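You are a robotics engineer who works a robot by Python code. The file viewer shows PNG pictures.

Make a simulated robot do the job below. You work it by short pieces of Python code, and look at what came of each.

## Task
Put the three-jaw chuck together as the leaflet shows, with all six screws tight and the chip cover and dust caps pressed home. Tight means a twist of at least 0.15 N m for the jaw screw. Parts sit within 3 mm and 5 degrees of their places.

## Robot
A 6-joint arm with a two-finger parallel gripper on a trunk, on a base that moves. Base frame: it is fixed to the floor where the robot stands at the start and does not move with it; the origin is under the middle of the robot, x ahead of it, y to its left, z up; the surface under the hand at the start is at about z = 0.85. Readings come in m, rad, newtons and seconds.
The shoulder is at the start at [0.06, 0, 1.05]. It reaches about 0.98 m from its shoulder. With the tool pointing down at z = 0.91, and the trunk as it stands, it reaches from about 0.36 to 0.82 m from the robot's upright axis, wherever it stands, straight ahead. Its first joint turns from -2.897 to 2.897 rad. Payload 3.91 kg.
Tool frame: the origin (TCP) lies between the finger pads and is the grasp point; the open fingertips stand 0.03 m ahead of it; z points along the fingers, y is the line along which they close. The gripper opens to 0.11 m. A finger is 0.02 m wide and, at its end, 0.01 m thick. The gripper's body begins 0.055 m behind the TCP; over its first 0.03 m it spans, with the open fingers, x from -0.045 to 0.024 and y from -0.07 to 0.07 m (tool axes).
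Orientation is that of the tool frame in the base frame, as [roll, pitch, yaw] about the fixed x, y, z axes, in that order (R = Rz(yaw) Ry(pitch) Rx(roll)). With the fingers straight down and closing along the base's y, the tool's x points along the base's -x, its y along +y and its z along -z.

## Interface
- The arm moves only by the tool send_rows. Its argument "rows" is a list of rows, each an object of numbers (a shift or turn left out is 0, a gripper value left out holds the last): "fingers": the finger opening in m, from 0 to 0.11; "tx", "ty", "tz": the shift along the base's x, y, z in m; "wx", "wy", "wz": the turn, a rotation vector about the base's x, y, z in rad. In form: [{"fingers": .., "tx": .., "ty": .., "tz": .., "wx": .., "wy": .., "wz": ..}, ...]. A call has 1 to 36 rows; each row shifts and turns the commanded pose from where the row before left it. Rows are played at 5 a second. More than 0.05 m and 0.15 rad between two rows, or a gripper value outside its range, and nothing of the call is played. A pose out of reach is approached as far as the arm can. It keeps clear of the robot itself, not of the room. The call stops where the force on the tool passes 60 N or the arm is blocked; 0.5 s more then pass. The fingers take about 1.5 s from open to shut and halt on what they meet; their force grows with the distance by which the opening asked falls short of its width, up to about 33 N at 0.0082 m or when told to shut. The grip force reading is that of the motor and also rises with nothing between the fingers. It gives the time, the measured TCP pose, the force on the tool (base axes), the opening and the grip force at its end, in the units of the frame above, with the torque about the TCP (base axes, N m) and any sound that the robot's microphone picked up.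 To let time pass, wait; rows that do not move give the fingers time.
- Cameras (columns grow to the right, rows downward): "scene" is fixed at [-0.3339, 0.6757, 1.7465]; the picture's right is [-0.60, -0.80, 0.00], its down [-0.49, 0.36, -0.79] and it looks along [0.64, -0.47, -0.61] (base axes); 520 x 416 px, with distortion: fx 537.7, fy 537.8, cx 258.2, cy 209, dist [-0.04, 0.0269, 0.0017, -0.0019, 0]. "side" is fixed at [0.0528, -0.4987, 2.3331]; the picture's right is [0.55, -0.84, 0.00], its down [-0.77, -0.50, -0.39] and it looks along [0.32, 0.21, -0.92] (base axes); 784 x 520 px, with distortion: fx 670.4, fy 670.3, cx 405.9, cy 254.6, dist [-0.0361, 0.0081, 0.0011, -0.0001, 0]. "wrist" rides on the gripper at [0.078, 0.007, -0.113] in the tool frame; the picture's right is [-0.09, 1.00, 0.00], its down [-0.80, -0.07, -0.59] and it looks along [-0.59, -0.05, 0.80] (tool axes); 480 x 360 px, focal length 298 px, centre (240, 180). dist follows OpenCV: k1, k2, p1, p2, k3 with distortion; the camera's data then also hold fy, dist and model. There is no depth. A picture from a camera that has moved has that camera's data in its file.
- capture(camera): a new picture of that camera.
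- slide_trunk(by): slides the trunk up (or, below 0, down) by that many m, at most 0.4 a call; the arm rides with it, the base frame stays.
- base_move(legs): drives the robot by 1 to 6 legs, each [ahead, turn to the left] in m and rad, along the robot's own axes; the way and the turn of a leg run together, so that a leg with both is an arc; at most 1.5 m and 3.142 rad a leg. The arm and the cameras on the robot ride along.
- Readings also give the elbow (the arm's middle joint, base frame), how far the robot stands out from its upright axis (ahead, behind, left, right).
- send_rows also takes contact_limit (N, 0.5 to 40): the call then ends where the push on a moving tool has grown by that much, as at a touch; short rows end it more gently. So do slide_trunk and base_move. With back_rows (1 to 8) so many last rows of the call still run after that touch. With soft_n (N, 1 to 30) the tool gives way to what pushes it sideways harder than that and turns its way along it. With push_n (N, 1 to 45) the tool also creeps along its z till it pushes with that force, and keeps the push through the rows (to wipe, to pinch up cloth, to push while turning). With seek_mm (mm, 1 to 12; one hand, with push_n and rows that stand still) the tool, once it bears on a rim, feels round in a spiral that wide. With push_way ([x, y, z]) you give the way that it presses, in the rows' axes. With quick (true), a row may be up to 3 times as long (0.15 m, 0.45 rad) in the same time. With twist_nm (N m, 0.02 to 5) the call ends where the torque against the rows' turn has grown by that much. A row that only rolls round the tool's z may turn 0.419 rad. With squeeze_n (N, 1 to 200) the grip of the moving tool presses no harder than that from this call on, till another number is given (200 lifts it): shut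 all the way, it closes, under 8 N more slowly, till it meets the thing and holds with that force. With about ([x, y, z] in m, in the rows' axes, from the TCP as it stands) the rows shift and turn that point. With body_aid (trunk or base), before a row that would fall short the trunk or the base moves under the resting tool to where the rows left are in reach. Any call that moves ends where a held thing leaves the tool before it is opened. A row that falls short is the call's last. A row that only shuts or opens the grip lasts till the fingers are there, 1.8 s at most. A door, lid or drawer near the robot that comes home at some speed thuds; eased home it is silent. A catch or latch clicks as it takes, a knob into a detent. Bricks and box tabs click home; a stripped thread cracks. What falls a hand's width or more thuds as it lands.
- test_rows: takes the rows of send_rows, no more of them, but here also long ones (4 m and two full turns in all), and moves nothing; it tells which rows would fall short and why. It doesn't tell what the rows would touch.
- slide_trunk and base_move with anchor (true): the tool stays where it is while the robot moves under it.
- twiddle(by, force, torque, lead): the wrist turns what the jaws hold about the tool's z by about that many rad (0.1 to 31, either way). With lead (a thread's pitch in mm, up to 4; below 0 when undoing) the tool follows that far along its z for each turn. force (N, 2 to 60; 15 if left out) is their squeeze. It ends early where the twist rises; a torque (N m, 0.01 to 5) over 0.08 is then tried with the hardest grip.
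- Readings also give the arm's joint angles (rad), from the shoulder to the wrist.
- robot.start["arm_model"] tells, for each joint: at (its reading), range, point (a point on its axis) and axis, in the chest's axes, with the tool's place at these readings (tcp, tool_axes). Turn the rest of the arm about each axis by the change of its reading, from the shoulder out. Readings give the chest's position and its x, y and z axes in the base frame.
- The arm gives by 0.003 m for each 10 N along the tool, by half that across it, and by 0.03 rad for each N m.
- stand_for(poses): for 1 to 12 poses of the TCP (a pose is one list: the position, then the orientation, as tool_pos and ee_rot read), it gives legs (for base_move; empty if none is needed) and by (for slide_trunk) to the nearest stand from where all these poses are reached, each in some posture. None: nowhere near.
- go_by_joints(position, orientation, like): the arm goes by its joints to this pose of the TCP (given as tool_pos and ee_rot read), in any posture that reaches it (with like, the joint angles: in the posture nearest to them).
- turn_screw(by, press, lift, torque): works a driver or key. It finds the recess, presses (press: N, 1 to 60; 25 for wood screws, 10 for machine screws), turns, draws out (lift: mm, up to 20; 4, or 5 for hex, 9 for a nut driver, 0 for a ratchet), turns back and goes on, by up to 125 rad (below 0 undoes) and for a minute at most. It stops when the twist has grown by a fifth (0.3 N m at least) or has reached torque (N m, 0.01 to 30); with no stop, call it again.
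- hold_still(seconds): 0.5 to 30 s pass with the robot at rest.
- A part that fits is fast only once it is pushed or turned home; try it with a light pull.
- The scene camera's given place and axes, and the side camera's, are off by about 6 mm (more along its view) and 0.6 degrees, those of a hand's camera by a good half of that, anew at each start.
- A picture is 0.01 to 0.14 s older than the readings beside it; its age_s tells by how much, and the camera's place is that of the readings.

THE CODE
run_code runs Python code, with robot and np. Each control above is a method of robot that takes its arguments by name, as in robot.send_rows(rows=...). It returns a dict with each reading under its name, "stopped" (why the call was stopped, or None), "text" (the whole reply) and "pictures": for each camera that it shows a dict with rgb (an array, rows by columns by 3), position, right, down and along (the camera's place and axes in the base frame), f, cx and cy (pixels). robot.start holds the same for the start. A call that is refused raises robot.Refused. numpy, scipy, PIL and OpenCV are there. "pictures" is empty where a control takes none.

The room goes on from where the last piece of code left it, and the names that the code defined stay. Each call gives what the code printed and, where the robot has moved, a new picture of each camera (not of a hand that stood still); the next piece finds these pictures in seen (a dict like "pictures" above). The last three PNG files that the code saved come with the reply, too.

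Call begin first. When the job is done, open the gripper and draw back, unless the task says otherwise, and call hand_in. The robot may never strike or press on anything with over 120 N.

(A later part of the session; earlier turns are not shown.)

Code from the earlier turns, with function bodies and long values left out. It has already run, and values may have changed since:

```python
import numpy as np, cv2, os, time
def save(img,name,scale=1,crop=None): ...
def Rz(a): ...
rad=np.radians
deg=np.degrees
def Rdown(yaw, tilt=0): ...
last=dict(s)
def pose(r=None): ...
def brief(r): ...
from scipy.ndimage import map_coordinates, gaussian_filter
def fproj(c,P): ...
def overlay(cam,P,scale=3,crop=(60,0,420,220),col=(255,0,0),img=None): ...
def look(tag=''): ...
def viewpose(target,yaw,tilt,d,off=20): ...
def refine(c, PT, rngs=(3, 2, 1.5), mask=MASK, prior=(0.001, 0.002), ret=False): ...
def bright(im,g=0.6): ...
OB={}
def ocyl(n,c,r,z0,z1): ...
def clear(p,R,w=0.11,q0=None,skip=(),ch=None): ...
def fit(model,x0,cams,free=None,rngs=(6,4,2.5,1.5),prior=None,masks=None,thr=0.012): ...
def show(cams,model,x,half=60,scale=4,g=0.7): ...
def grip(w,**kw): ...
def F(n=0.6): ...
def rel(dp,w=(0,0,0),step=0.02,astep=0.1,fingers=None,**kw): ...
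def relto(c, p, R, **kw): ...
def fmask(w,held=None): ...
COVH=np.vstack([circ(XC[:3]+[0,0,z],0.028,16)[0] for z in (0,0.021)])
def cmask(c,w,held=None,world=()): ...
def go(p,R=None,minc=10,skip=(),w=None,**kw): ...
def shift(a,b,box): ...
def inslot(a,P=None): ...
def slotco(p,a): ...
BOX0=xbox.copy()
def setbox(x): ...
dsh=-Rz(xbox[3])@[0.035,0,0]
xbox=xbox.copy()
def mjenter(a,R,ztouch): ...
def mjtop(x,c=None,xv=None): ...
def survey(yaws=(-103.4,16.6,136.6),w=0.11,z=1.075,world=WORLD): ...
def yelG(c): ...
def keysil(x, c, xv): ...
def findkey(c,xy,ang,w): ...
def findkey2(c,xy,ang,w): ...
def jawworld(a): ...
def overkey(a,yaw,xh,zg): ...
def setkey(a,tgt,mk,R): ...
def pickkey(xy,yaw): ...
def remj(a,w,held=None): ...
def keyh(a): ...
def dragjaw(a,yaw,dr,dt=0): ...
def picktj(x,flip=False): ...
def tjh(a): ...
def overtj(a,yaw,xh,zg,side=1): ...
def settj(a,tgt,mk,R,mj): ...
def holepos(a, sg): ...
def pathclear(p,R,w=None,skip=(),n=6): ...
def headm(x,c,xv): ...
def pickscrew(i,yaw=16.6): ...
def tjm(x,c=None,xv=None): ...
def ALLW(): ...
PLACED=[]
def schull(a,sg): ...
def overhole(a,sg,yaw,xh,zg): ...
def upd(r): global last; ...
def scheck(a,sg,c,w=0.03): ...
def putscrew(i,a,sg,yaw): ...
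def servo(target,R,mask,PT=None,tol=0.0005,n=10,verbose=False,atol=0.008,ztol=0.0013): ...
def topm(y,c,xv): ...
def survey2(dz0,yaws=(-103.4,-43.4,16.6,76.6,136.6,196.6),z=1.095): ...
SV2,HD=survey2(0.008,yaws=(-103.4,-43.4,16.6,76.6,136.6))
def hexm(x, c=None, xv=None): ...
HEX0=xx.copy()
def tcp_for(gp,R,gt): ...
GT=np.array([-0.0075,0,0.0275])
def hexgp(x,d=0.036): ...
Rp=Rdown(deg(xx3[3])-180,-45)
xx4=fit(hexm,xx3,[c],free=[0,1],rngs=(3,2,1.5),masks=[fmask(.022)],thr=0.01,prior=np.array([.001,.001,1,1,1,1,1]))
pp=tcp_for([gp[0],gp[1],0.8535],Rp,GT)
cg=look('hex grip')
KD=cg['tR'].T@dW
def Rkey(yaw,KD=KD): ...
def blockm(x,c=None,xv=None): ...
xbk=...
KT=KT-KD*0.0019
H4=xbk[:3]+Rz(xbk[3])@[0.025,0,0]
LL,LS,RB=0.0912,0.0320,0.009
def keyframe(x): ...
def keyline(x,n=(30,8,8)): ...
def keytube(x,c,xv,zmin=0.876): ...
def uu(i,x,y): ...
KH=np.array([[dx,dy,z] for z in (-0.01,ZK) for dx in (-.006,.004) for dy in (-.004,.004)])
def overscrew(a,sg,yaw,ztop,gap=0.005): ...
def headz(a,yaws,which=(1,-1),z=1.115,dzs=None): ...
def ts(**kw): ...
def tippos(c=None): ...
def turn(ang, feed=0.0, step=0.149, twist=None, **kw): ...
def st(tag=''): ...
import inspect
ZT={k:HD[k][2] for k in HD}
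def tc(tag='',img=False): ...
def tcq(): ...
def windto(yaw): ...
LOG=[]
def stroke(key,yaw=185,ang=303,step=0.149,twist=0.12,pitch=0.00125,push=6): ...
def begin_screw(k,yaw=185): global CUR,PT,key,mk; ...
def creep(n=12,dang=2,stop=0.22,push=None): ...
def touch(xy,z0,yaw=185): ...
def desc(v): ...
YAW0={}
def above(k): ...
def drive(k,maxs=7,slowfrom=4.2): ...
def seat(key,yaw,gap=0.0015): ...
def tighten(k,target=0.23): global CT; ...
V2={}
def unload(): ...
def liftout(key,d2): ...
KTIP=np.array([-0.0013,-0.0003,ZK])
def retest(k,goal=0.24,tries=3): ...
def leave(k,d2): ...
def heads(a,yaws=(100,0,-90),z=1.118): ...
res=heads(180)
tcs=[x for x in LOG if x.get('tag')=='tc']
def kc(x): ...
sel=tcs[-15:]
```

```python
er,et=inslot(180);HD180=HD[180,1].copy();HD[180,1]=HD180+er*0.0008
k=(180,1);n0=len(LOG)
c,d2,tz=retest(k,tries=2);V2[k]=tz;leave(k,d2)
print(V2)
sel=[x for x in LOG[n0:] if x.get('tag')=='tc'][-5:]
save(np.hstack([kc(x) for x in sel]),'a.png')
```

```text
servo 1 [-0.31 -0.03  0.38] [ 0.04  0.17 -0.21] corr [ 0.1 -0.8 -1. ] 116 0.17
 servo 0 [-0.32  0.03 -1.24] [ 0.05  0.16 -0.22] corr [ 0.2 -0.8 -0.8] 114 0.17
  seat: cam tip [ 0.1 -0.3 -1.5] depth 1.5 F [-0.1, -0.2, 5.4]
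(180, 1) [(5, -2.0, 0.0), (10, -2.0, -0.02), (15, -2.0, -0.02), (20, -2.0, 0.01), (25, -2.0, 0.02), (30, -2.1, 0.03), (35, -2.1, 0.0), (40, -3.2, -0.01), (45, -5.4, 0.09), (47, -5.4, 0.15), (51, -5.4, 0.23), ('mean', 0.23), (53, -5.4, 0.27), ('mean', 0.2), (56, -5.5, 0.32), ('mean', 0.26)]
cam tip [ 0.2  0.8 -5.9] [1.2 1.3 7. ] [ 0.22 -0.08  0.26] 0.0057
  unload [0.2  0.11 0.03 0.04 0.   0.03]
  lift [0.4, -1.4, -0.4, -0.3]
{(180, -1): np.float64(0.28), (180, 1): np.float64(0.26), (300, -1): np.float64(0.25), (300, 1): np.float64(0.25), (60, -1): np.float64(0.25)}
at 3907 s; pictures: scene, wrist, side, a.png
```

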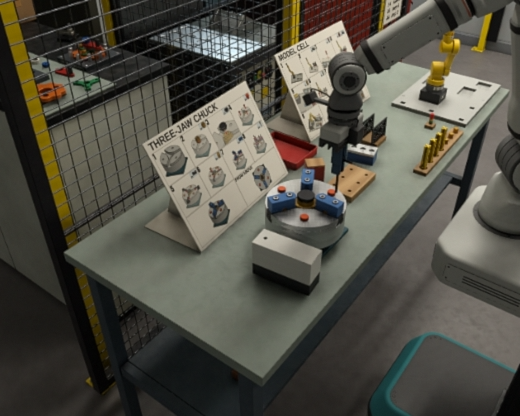

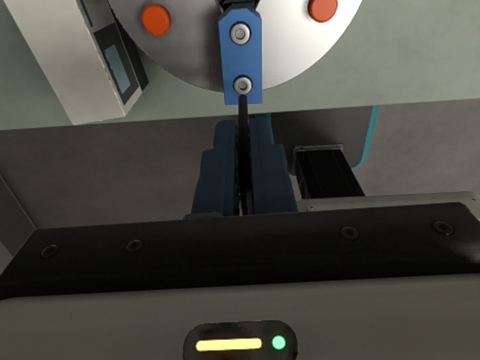

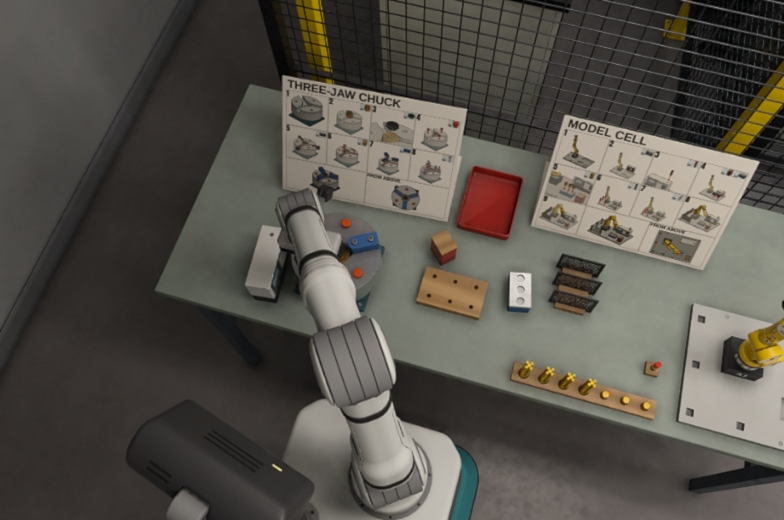

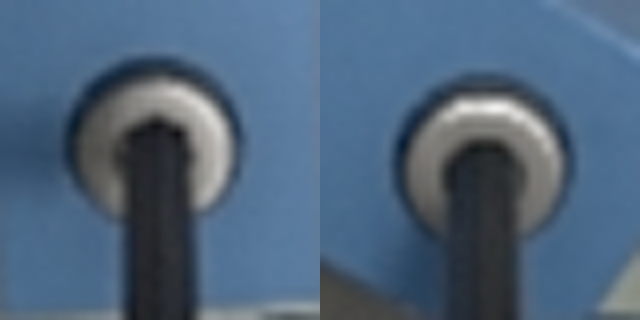

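```python
HD[180,1]=HD180
for a,ys in ((180,(100,0,-90)),(60,(-90,0,100)),(300,(100,0,-90))):
    res=heads(a,ys)
    for sg in res: HD[a,sg]=np.array(res[sg])
    print('JAW',a,np.round(slotco((res[1]+res[-1])/2,a)*1000,1))
windto(20)
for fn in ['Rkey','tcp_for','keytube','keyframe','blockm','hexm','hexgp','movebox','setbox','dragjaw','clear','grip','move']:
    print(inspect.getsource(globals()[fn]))
print(KT,KD,GT,H4,HEX0,xbk);print({k:v for k,v in OB.items()})
```

```text
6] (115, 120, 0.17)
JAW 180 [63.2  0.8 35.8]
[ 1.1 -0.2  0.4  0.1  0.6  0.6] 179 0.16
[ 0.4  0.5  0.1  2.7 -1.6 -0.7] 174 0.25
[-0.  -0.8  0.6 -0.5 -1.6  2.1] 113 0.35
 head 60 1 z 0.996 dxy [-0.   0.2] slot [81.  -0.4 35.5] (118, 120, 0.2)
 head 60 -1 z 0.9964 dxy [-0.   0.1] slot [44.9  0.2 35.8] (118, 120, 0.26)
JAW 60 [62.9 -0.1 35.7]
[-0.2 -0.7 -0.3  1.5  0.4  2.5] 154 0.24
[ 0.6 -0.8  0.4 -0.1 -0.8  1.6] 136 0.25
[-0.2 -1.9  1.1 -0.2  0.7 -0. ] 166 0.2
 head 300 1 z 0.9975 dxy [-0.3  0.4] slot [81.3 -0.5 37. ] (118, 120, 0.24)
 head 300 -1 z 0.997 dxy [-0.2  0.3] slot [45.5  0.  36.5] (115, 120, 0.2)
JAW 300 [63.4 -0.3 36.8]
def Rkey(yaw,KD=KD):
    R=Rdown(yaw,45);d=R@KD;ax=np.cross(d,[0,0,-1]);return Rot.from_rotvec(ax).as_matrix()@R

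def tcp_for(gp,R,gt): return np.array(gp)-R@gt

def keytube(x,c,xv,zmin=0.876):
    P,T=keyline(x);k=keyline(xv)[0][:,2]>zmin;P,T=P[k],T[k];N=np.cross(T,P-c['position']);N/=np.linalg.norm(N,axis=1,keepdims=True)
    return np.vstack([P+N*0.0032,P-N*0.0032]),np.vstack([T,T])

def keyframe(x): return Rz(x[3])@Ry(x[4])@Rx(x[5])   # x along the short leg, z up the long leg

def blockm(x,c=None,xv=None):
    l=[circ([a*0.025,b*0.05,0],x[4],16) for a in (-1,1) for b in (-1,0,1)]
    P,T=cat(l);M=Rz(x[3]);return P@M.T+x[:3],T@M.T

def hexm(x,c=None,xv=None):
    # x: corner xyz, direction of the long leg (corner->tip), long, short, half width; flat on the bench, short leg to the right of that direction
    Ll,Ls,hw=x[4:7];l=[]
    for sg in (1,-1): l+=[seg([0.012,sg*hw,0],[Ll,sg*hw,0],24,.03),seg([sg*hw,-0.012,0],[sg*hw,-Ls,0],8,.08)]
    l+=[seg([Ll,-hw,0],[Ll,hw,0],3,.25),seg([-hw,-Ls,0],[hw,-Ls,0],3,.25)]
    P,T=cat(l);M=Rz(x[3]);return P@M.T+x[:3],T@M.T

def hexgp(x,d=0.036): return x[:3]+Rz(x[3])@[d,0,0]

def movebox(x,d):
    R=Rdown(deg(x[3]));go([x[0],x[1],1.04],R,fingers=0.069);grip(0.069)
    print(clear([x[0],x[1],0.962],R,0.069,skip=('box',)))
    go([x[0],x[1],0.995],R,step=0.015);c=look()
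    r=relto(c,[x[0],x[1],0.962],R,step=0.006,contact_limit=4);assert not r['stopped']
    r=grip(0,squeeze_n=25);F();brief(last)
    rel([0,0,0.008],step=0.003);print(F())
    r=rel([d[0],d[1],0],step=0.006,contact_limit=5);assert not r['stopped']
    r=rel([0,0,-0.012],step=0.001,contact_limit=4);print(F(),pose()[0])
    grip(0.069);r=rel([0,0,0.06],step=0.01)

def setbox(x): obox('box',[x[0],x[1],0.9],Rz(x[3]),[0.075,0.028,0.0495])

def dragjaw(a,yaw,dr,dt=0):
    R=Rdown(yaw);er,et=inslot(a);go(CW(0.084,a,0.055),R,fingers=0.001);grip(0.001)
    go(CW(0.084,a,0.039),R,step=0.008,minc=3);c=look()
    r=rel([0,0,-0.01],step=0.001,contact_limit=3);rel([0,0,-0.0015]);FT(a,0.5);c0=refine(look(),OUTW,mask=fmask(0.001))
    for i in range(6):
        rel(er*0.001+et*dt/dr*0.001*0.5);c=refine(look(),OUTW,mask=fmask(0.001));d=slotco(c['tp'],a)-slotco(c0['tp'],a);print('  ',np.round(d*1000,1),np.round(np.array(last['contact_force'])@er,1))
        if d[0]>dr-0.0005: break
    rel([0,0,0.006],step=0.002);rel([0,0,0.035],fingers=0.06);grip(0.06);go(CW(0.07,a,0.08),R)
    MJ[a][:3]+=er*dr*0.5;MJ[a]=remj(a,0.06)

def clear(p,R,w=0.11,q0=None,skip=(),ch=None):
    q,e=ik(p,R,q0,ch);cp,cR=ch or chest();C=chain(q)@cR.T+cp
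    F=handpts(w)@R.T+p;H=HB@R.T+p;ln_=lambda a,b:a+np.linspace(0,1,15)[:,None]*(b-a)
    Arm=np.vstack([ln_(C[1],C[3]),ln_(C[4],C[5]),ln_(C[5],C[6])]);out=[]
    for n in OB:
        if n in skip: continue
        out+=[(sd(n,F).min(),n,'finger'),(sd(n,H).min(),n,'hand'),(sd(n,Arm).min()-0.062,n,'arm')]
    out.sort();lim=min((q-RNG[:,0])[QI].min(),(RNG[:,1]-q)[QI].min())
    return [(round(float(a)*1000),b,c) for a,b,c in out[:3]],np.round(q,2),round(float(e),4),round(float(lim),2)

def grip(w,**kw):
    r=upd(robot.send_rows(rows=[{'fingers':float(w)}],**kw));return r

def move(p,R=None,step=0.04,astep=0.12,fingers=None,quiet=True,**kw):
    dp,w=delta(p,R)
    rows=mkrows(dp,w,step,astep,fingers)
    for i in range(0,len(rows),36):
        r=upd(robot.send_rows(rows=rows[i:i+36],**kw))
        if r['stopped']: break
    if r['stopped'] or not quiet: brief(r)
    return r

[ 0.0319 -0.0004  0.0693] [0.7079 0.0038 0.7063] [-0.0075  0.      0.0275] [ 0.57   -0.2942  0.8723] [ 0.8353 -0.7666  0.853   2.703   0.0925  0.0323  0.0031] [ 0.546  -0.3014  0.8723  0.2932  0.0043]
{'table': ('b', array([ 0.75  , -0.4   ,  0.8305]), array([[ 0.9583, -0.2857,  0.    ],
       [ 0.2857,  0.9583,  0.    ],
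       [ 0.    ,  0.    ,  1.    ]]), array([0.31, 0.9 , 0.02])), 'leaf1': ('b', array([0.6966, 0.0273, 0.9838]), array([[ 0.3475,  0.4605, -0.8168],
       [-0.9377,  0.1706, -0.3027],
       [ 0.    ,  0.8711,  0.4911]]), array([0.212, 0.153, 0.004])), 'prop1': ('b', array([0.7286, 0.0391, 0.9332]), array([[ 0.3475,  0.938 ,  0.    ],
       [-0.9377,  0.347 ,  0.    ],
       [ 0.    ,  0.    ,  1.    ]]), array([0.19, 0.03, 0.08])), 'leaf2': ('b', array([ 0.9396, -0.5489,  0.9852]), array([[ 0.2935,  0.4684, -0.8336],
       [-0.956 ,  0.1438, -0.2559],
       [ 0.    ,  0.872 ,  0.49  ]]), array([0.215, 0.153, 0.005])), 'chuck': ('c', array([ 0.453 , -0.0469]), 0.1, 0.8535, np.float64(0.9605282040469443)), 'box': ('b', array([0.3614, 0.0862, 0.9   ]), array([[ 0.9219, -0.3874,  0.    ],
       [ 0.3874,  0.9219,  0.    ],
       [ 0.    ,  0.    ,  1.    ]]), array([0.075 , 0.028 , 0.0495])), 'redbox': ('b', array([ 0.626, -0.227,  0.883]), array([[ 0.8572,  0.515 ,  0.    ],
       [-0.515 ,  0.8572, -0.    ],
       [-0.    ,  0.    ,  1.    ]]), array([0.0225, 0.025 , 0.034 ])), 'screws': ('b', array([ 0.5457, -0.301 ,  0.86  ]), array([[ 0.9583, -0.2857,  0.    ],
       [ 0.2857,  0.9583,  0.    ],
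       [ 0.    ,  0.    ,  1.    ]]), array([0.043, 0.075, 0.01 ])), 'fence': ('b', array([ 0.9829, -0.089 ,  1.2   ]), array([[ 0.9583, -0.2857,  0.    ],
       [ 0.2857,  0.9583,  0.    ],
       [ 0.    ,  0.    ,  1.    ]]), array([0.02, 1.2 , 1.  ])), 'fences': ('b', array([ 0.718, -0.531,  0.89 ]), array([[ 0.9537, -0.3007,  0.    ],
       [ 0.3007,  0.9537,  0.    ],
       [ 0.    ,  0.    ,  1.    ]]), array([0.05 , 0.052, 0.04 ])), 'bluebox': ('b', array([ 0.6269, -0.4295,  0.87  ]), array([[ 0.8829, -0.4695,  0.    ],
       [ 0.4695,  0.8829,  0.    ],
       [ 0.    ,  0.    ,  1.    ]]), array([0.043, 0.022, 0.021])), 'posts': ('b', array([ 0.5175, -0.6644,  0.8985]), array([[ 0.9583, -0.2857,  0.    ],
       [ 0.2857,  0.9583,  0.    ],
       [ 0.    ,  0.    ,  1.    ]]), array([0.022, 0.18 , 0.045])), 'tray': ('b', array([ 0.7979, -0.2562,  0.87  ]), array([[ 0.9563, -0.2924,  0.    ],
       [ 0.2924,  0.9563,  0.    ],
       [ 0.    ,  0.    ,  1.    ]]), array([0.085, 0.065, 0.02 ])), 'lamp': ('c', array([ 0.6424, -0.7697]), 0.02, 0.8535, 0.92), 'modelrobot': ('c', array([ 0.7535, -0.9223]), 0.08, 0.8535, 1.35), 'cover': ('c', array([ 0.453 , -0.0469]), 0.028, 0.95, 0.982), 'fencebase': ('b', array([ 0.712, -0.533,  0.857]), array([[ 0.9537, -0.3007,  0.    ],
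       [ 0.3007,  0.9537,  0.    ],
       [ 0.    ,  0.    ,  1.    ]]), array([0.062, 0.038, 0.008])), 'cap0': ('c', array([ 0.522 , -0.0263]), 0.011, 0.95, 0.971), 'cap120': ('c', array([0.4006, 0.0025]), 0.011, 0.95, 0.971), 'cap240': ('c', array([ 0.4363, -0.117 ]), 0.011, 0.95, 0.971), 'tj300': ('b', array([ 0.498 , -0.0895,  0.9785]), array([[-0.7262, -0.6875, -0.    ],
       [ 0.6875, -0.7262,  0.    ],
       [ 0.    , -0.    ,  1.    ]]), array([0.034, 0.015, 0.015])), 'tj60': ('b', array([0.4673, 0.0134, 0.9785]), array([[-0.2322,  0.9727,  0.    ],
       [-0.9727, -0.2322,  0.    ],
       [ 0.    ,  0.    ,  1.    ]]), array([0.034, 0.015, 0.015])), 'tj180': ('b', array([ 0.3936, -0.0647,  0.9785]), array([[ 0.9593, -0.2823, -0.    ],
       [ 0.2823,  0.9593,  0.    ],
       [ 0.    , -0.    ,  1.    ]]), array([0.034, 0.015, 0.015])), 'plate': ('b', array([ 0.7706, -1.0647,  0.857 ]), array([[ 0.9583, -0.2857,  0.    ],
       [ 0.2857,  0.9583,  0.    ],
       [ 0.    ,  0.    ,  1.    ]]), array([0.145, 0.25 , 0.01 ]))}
at 3938 s; pictures: scene, wrist, side, a.png
```

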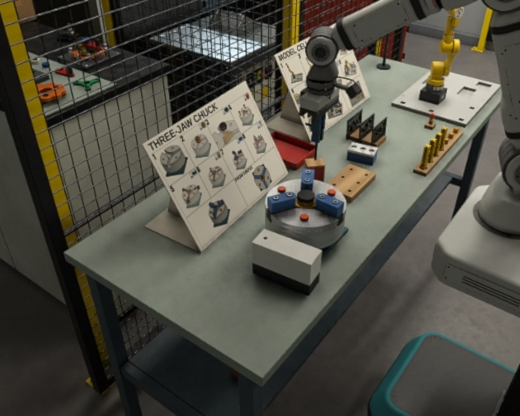

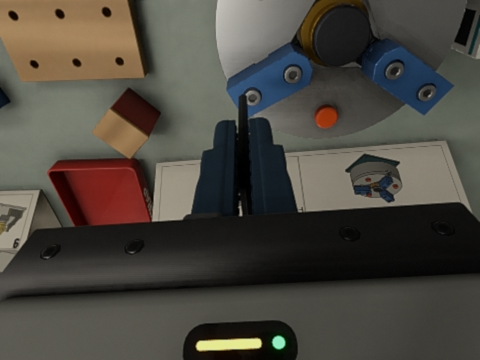

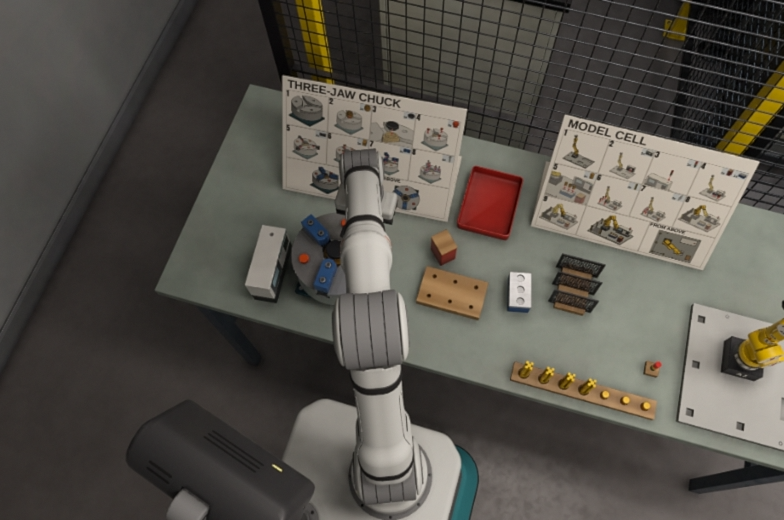

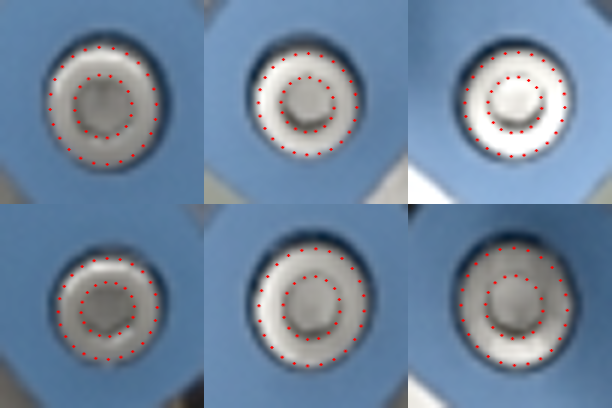

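```python
import linecache
ks=sorted([k for k in linecache.cache if k.startswith('code')],key=lambda s:int(s[4:]))
R=Rdown(170);tg=H4+[0,0,0.006]-R@KTIP
print(clear(tg,R,0.006),clear(tg+[0,0,-0.024],R,0.03))
go([*pose()[0][:2],1.12]);go([0.55,-0.2,1.12],Rdown(100),astep=0.13);go([tg[0],tg[1],1.06],R,astep=0.13,step=0.03);go(tg+[0,0,0.01],R,step=0.012)
mkk=fmask(0.006,KH)
c=servo(tg,R,mkk,blockm(xbk),tol=0.0005,atol=0.01)
save(overlay(c,np.vstack([blockm(xbk)[0],tippos(c)[None]]),3,(140,0,340,150)),'a.png')
r=rel([0,0,-0.028],step=0.001,contact_limit=2.5);f=F();c=look();print('tip z',tippos(c),f)
```

```text
([(49, 'redbox', 'finger'), (65, 'screws', 'finger'), (84, 'table', 'finger')], array([ 0.04,  0.47,  0.  ,  2.04,  0.  ,  0.63, -2.71]), 0.0, 0.29) ([(34, 'redbox', 'finger'), (41, 'screws', 'finger'), (60, 'table', 'finger')], array([ 0.04,  0.52,  0.  ,  2.05,  0.  ,  0.57, -2.71]), 0.0, 0.29)
 servo 4 [-0.55 -0.05  1.09] [-0.02 -0.04 -0.08] corr [ 0.3 -0.7 -0.5] 48 0.25
  STOP: stopped in row 26: the force on the tool changed by as much as was ask
tip z [ 0.5682 -0.2932  0.8549] (array([-0.3, -0.4,  0.7]), array([ 0.  , -0.03,  0.01]))
at 3956 s; pictures: scene, wrist, side, a.png
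```

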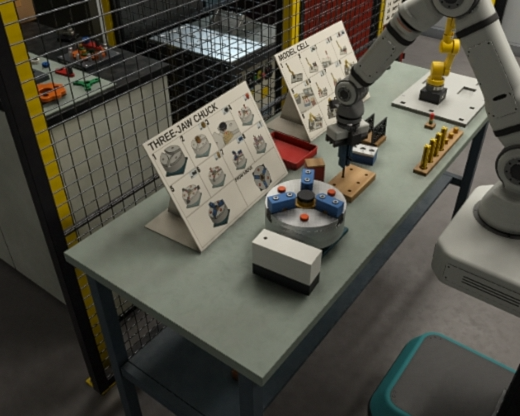

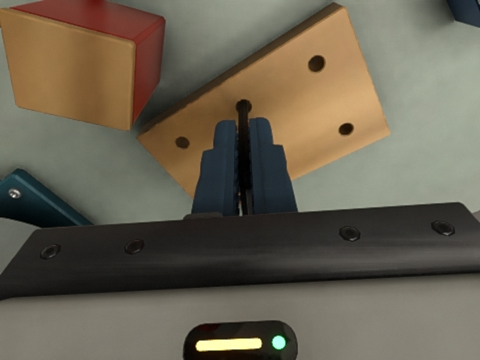

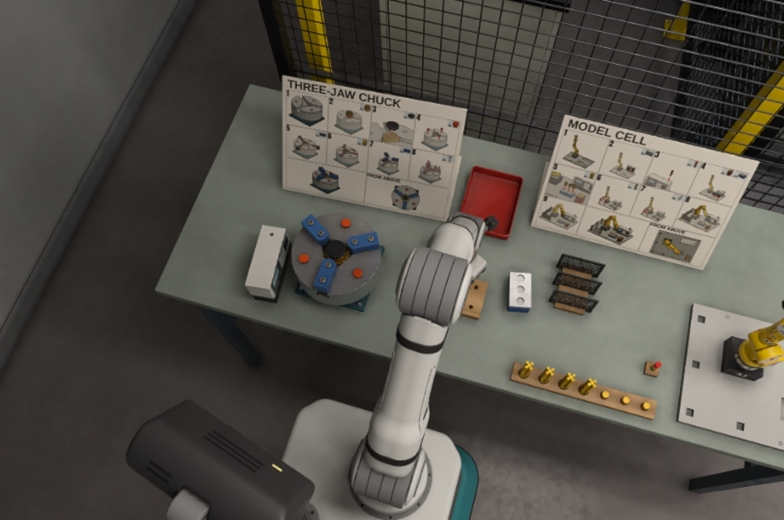

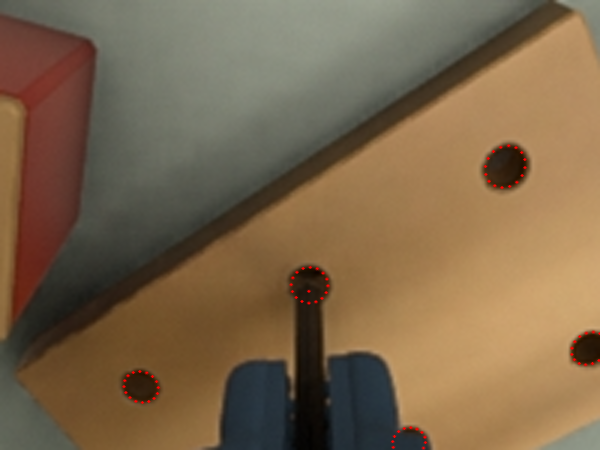

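```python
grip(0.012);F(0.5);grip(0.026);F(0.5)
rel([0,0,0.075],step=0.008);u1=look('key stand')
ocyl('hexkey',H4,0.006,0.87,0.95)
R=Rdown(150,15);p,_=viewpose(H4+[0,0,0.04],150,15,0.225);go([p[0],p[1],max(p[2],1.01)],R,astep=0.08,fingers=0.06);grip(0.06);u3=look('key stand')
R=Rdown(84,20);p,_=viewpose(H4+[0,0,0.04],84,20,0.225);go([p[0],p[1],max(p[2],1.01)],R,astep=0.08);u2=look('key stand')
U=[refine(c,blockm(xbk),mask=fmask(w),prior=(.0007,.0015)) for c,w in ((u1,.026),(u2,.06),(u3,.06))]
best=None
for b in (-5,-2,2,5):
  for yw in (160,170,180):
    x0=np.array([0,0,0,rad(yw),rad(8),rad(b)]);x0[:3]=np.r_[H4[:2],0.8635]+keyframe(x0)[:,2]*(LL-0.0085)
    xs_=fit(keytube,x0,U,rngs=(4,3,2,1.5),masks=[fmask(.026),fmask(.06),fmask(.06)],prior=np.array([.005,.005,.003,.1,.1,.1]))
    if best is None or fit.info[0]>best[0]: best=(fit.info[0],xs_,fit.info)
xs2=best[1];print(xs2[:3],deg(xs2[3:]),best[2],'tip',xs2[:3]-keyframe(xs2)[:,2]*LL)
save(np.hstack([overlay(c,keytube(xs2,c,xs2)[0],3,(170,10,330,190)) for c in U]),'a.png')
```

```text
[ 0.5584 -0.2931  0.9486] [169.7563   8.7262  -1.1028] (158, 240, 0.31) tip [ 0.5723 -0.2938  0.8585]
at 3968 s; pictures: scene, wrist, side, a.png
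```

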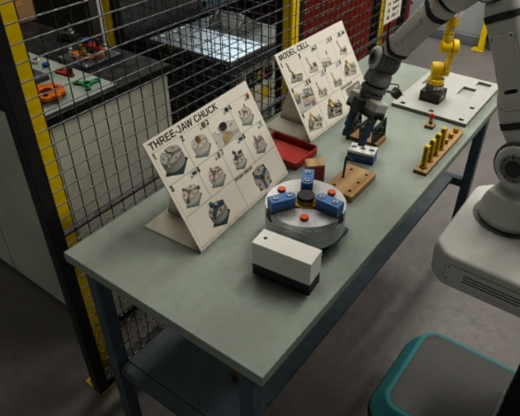

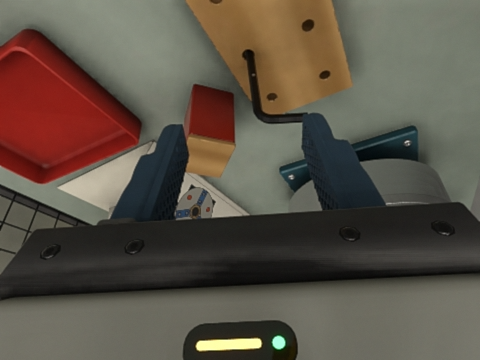

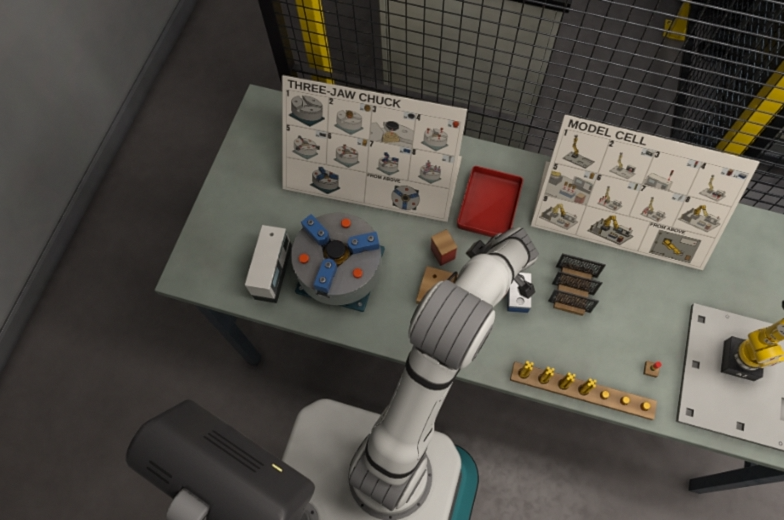

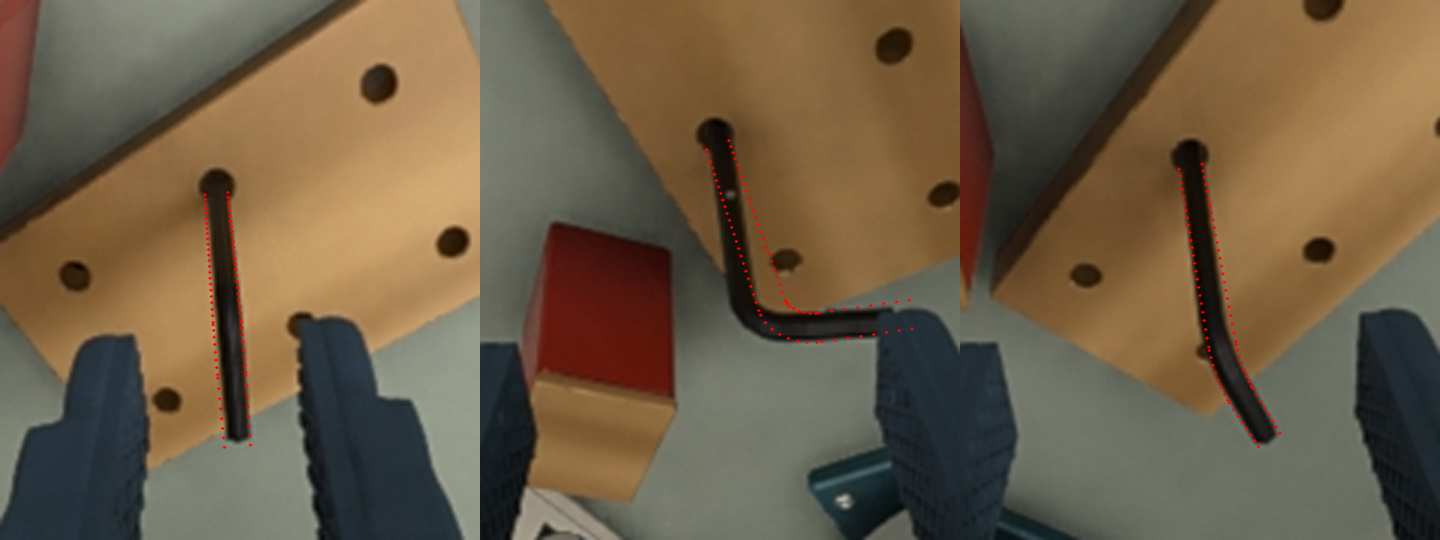

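```python
Rk=Rkey(80);pk=np.r_[H4[:2],0.8555]+Rk[:,1]*0.0015-Rk@KT
print(pk,clear(pk,Rk,0.034,skip=('hexkey',)))
grip(0.034)
go(pk-Rk[:,2]*0.05+[0,0,0.03],Rk,step=0.015,astep=0.07,minc=3);go(pk-Rk[:,2]*0.05,Rk,step=0.01,minc=2)
c=servo(pk-Rk[:,2]*0.05,Rk,fmask(0.034),blockm(xbk),tol=0.001,atol=0.01,n=4);ca=c
r=rel(Rk[:,2]*0.05,step=0.004,contact_limit=3);assert not r['stopped']
cb=look();print((cb['tp']-pk)*1000)
r=grip(0,squeeze_n=15);print(F());brief(last)
r=grip(0,squeeze_n=200);print(F());cg2=look();brief(last)
save(bright(np.hstack([L['rgb'][10:220,160:340] for L in (ca,cb,cg2,cg)])),'a.png',2.2)
```

```text
[ 0.5632 -0.3199  0.9271] ([(14, 'posts', 'hand'), (29, 'screws', 'finger'), (44, 'bluebox', 'hand')], array([ 0.41,  0.62,  0.  ,  2.19,  1.31,  0.82, -2.7 ]), 0.0, 0.3)
 servo 0 [0.55 0.27 0.67] [-0.29 -0.18 -0.01] corr [ 0.3 -0.4 -1.1] 78 0.24
[-1.1302  0.0074 -1.4841]
(array([-0.5,  0.2,  0.4]), array([ 0.06, -0.02,  0.  ]))
t 3978.8 p [ 0.5632 -0.3197  0.9258] rot [ 3.137  0.791 -1.749] F [-0.5, 0.2, 0.4] T [0.06, -0.02, 0.0] w 0.0059 g 17.8 stop: None
(array([-0.9,  0.1,  1. ]), array([0.  , 0.  , 0.02]))
t 3980.4 p [ 0.5635 -0.321   0.927 ] rot [ 3.136  0.791 -1.749] F [-0.5, 0.0, 0.9] T [-0.01, 0.03, -0.02] w 0.0055 g 32.6 stop: None
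at 3980 s; pictures: scene, wrist, side, a.png
```

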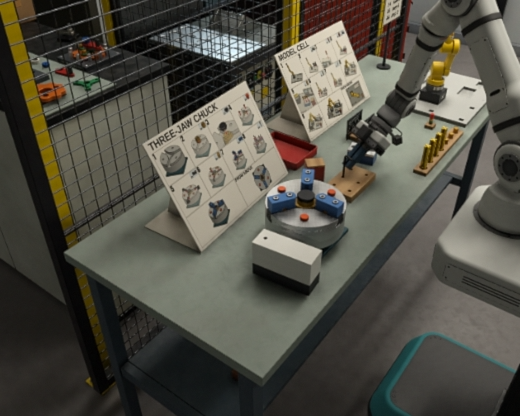

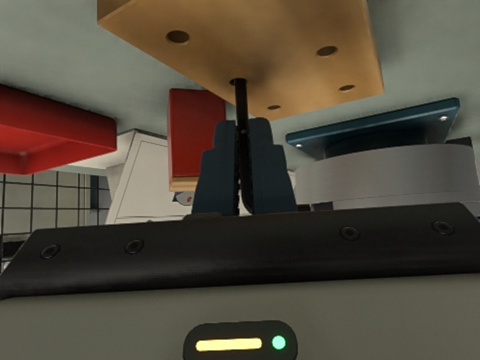

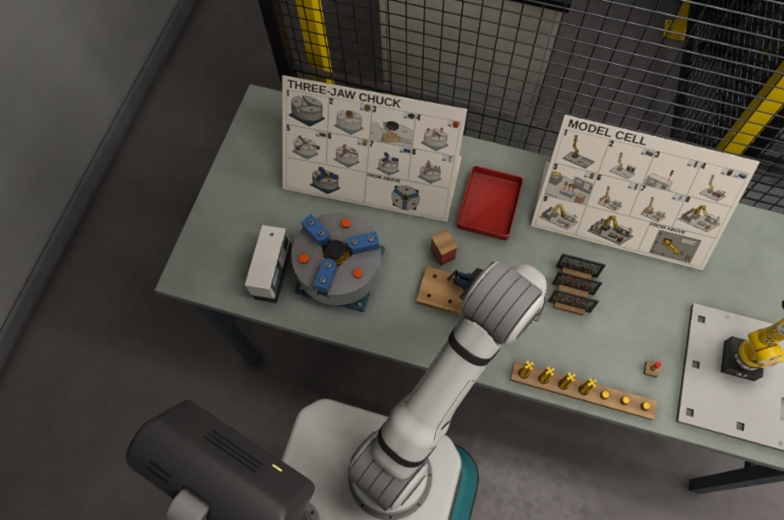

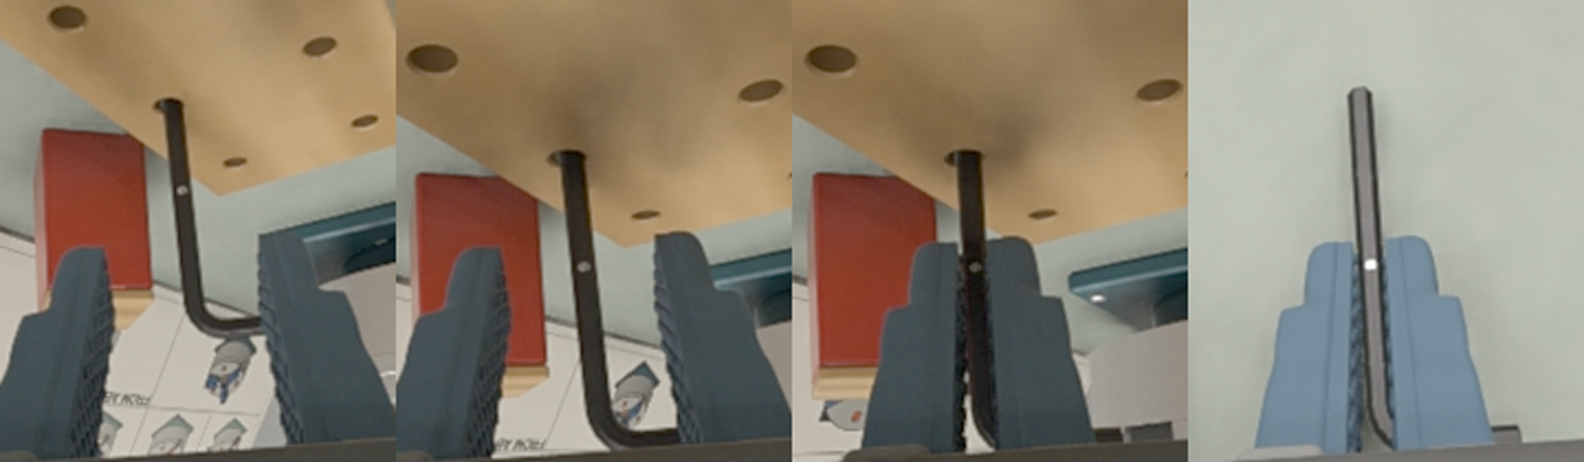

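```python
r=rel([0,0,0.024],step=0.002,contact_limit=3);assert not r['stopped']
rel([0,0,0.04],step=0.012);del OB['hexkey']
c_=look()
go([0.53,-0.33,1.02],Rdown(90,10),step=0.02,astep=0.07);go([0.48,-0.36,1.0],Rdown(95,-20),step=0.02,astep=0.07)
print(pp,clear(pp,Rp,0.022,skip=('table',)))
go(pp+[0,0,0.06],Rp,step=0.02,astep=0.07);go(pp+[0,0,0.018],Rp,step=0.012,minc=5);c2_=look()
print(last['gripper_width'],shift(cg,c2_,(228,42,250,64)))
save(bright(np.hstack([L['rgb'][10:220,160:340] for L in (c_,c2_,cg)])),'a.png',2.6)
```

```text
[ 0.4568 -0.3714  0.8782] ([(15, 'screws', 'hand'), (31, 'screws', 'finger'), (42, 'chuck', 'arm')], array([-0.24,  0.7 ,  0.  ,  2.35, -1.13,  0.82, -0.12]), 0.0, 0.22)
0.0055 [0.0716 1.518 ]
at 3993 s; pictures: scene, wrist, side, a.png
```

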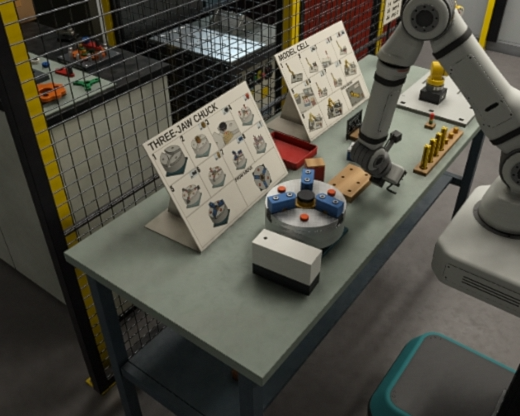

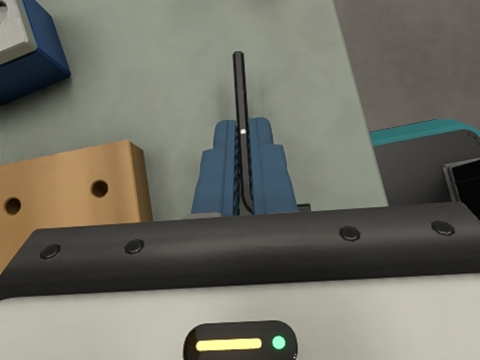

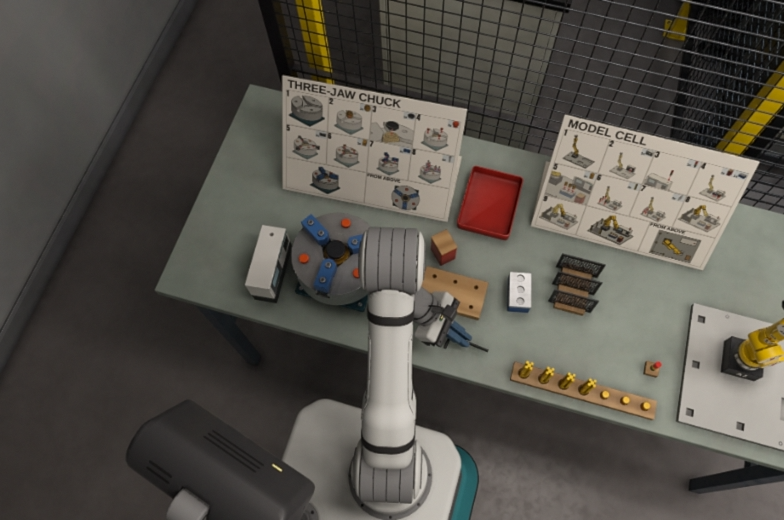

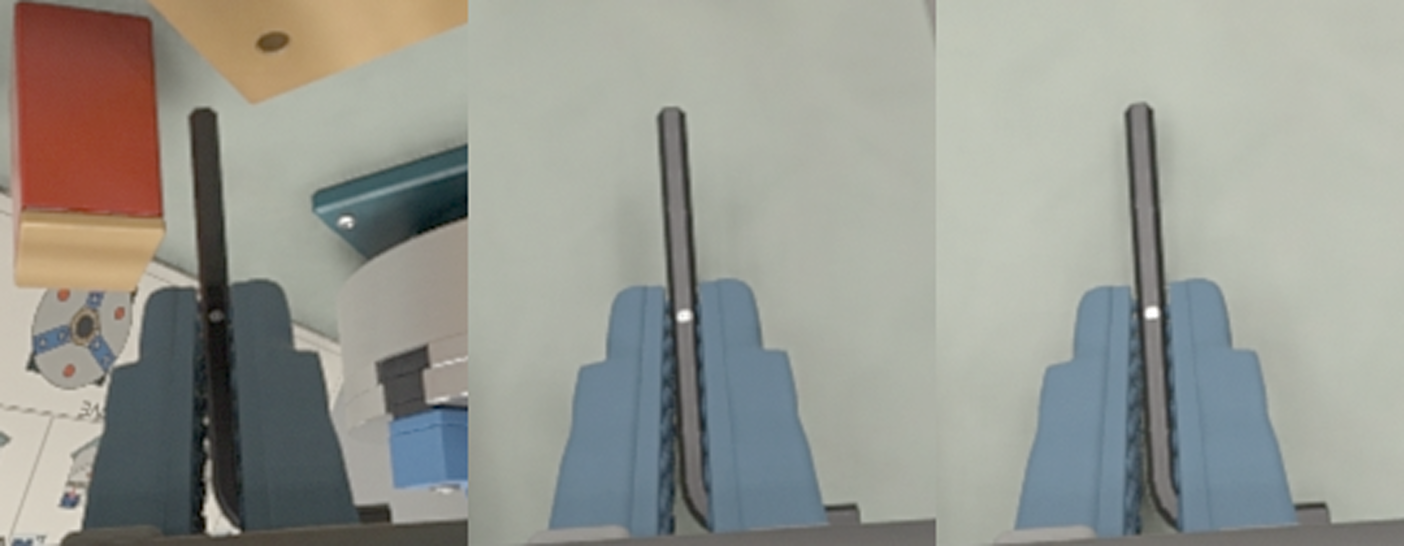

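```python
r=rel([0,0,-0.009],step=0.003,contact_limit=3)
r=rel([0,0,-0.013],step=0.0008,contact_limit=2.5);f=F();c=look();print((c['tp']-pp)*1000,f)
grip(0.012);grip(0.022);rel([0,0,0.02],step=0.006);rel([0,0,0.04],step=0.012)
go(pp+[0,0,0.09],Rdown(100,-20),step=0.02,astep=0.08);go([0.46,-0.385,0.94],Rdown(100),step=0.02,astep=0.08)
c1=look('hex');xx5=fit(hexm,xx4,[c1],free=[0,1,3],rngs=(4,3,2,1.5),masks=[fmask(.022)],thr=0.01);print(xx5[:2],deg(xx5[3]),fit.info)
save(overlay(c1,hexm(xx5)[0],3,(160,0,340,200)),'a.png')
```

```text
STOP: stopped in row 12: the force on the tool changed by as much as was ask
[0.257  0.4678 2.3747] (array([0.3, 0.3, 1.6]), array([-0.03, -0.02,  0.02]))
[ 0.4542 -0.3519] 279.3913440980583 (47, 70, 0.04)
at 4005 s; pictures: scene, wrist, side, a.png
```

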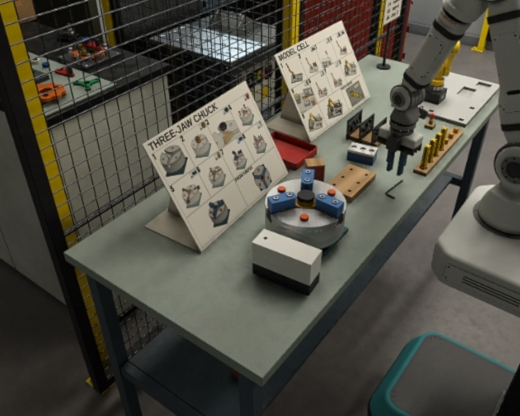

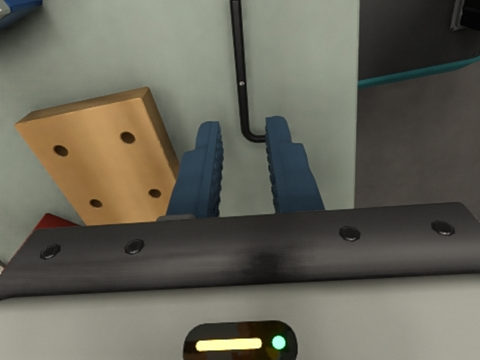

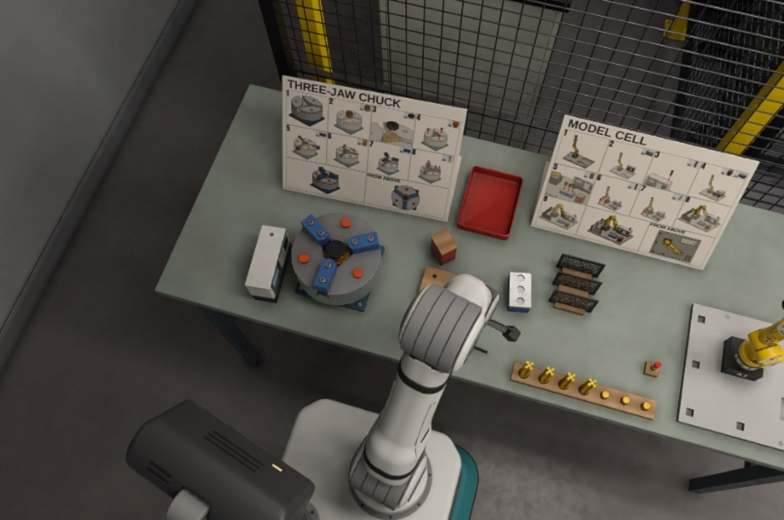

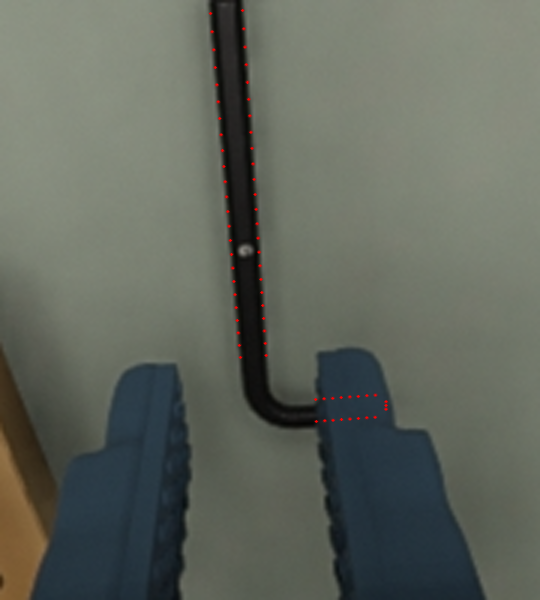

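```python
xx5[:2]-=(Rz(xx5[3])@[0.0012,0,0])[:2]
gp=hexgp(xx5);R=Rdown(deg(xx5[3])-180)
r=relto(c1,[gp[0],gp[1],0.888],R,step=0.008,contact_limit=4);assert not r['stopped']
r=rel([0,0,-0.011],step=0.001,contact_limit=2.5);print(pose()[0],F());rel([0,0,0.0006])
r=grip(0,squeeze_n=12);F();brief(last)
rel([0,0,0.01],step=0.003);ca=look('hex held');print(last['gripper_width']);assert 0.004<last['gripper_width']<0.008
go([0.46,-0.385,0.96],step=0.015);go([0.5,-0.42,1.0],Rdown(60),step=0.025,astep=0.1)
g0=hexgp(HEX0);R0=Rdown(deg(HEX0[3])-180)
go([0.68,-0.64,1.0],R0,step=0.025,astep=0.1);go([0.78,-0.74,0.95],R0,step=0.02);go([g0[0],g0[1],0.905],R0,step=0.012);cb=look()
print(last['gripper_width'],clear([g0[0],g0[1],0.881],R0,0.022,skip=('table',)))
save(bright(np.hstack([L['rgb'][10:220,160:340] for L in (ca,cb)])),'a.png',2.6)
```

```text
STOP: stopped in row 10: the force on the tool changed by as much as was ask
[ 0.4603 -0.3855  0.8808] (array([-0.1, -0.9,  1.3]), array([0.02, 0.02, 0.03]))
t 4013.3 p [ 0.4603 -0.3853  0.8811] rot [-3.14  -0.004 -1.407] F [0.5, 0.5, -0.2] T [-0.02, 0.03, -0.02] w 0.0061 g 26.5 stop: None
0.0061
0.0061 ([(18, 'plate', 'finger'), (26, 'modelrobot', 'hand'), (36, 'modelrobot', 'arm')], array([ 0.75,  1.33,  0.  ,  0.57,  0.  ,  1.25, -0.03]), 0.0, 0.53)
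at 4026 s; pictures: scene, wrist, side, a.png
```

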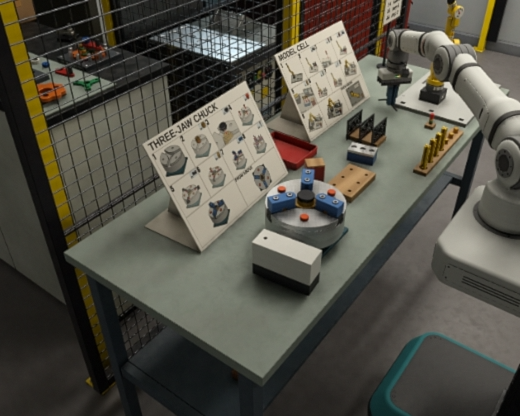

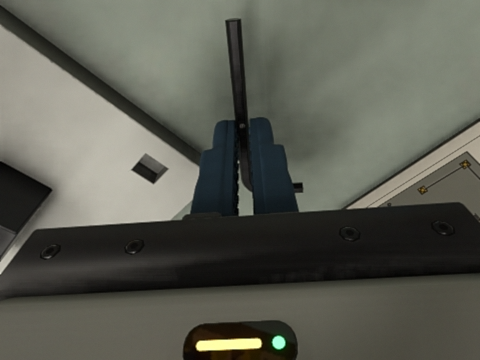

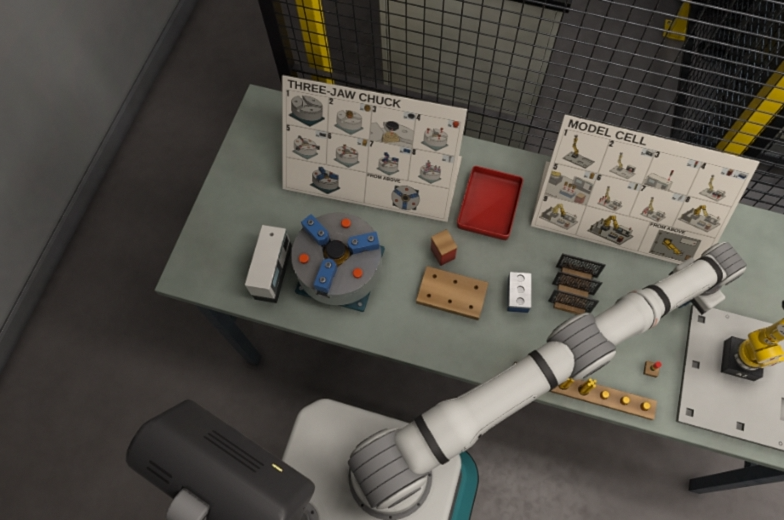

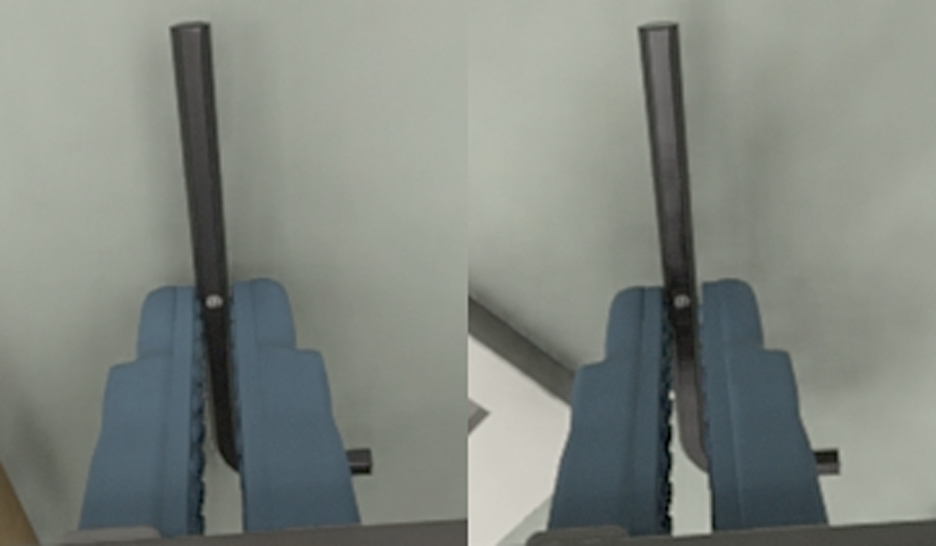

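```python
go([g0[0],g0[1],0.889],R0,step=0.008,minc=5)
r=rel([0,0,-0.012],step=0.001,contact_limit=2.5);print(pose()[0],F())
grip(0.022);rel([0,0,0.015],step=0.005);rel([0,0,0.03],step=0.012)
c=look('hex');xx6=fit(hexm,HEX0,[c],free=[0,1,3],rngs=(4,3,2,1.5),masks=[fmask(.022)],thr=0.01);print((xx6-HEX0)[:2]*1000,deg(xx6[3]-HEX0[3]),fit.info)
save(overlay(c,hexm(xx6)[0],3,(160,0,340,200)),'a.png')
go([0.78,-0.74,0.95],step=0.015);go([0.68,-0.64,1.0],step=0.025);go([0.5,-0.40,1.08],Rdown(10),step=0.03,astep=0.1)
print(xbox,BOX0,dsh)
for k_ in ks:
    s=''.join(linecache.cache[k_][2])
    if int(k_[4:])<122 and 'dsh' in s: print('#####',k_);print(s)
```

```text
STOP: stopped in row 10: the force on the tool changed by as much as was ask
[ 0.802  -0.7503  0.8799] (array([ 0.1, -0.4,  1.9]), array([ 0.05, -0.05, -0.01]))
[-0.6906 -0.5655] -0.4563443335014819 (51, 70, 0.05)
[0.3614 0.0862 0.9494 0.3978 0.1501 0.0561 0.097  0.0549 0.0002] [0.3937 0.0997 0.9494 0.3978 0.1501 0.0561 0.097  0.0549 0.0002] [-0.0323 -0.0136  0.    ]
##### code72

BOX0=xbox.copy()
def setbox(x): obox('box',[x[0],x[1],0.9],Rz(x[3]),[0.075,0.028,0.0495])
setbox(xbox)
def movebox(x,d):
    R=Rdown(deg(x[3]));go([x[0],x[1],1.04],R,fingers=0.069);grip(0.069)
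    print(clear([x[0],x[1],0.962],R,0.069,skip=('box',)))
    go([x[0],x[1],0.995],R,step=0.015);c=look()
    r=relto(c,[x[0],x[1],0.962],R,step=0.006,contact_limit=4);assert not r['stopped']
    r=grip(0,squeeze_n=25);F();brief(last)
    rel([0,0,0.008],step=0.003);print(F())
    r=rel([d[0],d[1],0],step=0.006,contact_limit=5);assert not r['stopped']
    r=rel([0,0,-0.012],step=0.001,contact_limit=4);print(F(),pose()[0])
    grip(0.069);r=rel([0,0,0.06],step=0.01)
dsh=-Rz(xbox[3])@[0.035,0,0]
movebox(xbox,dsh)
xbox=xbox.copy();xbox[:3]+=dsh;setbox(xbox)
at 4038 s; pictures: scene, wrist, side, a.png
```

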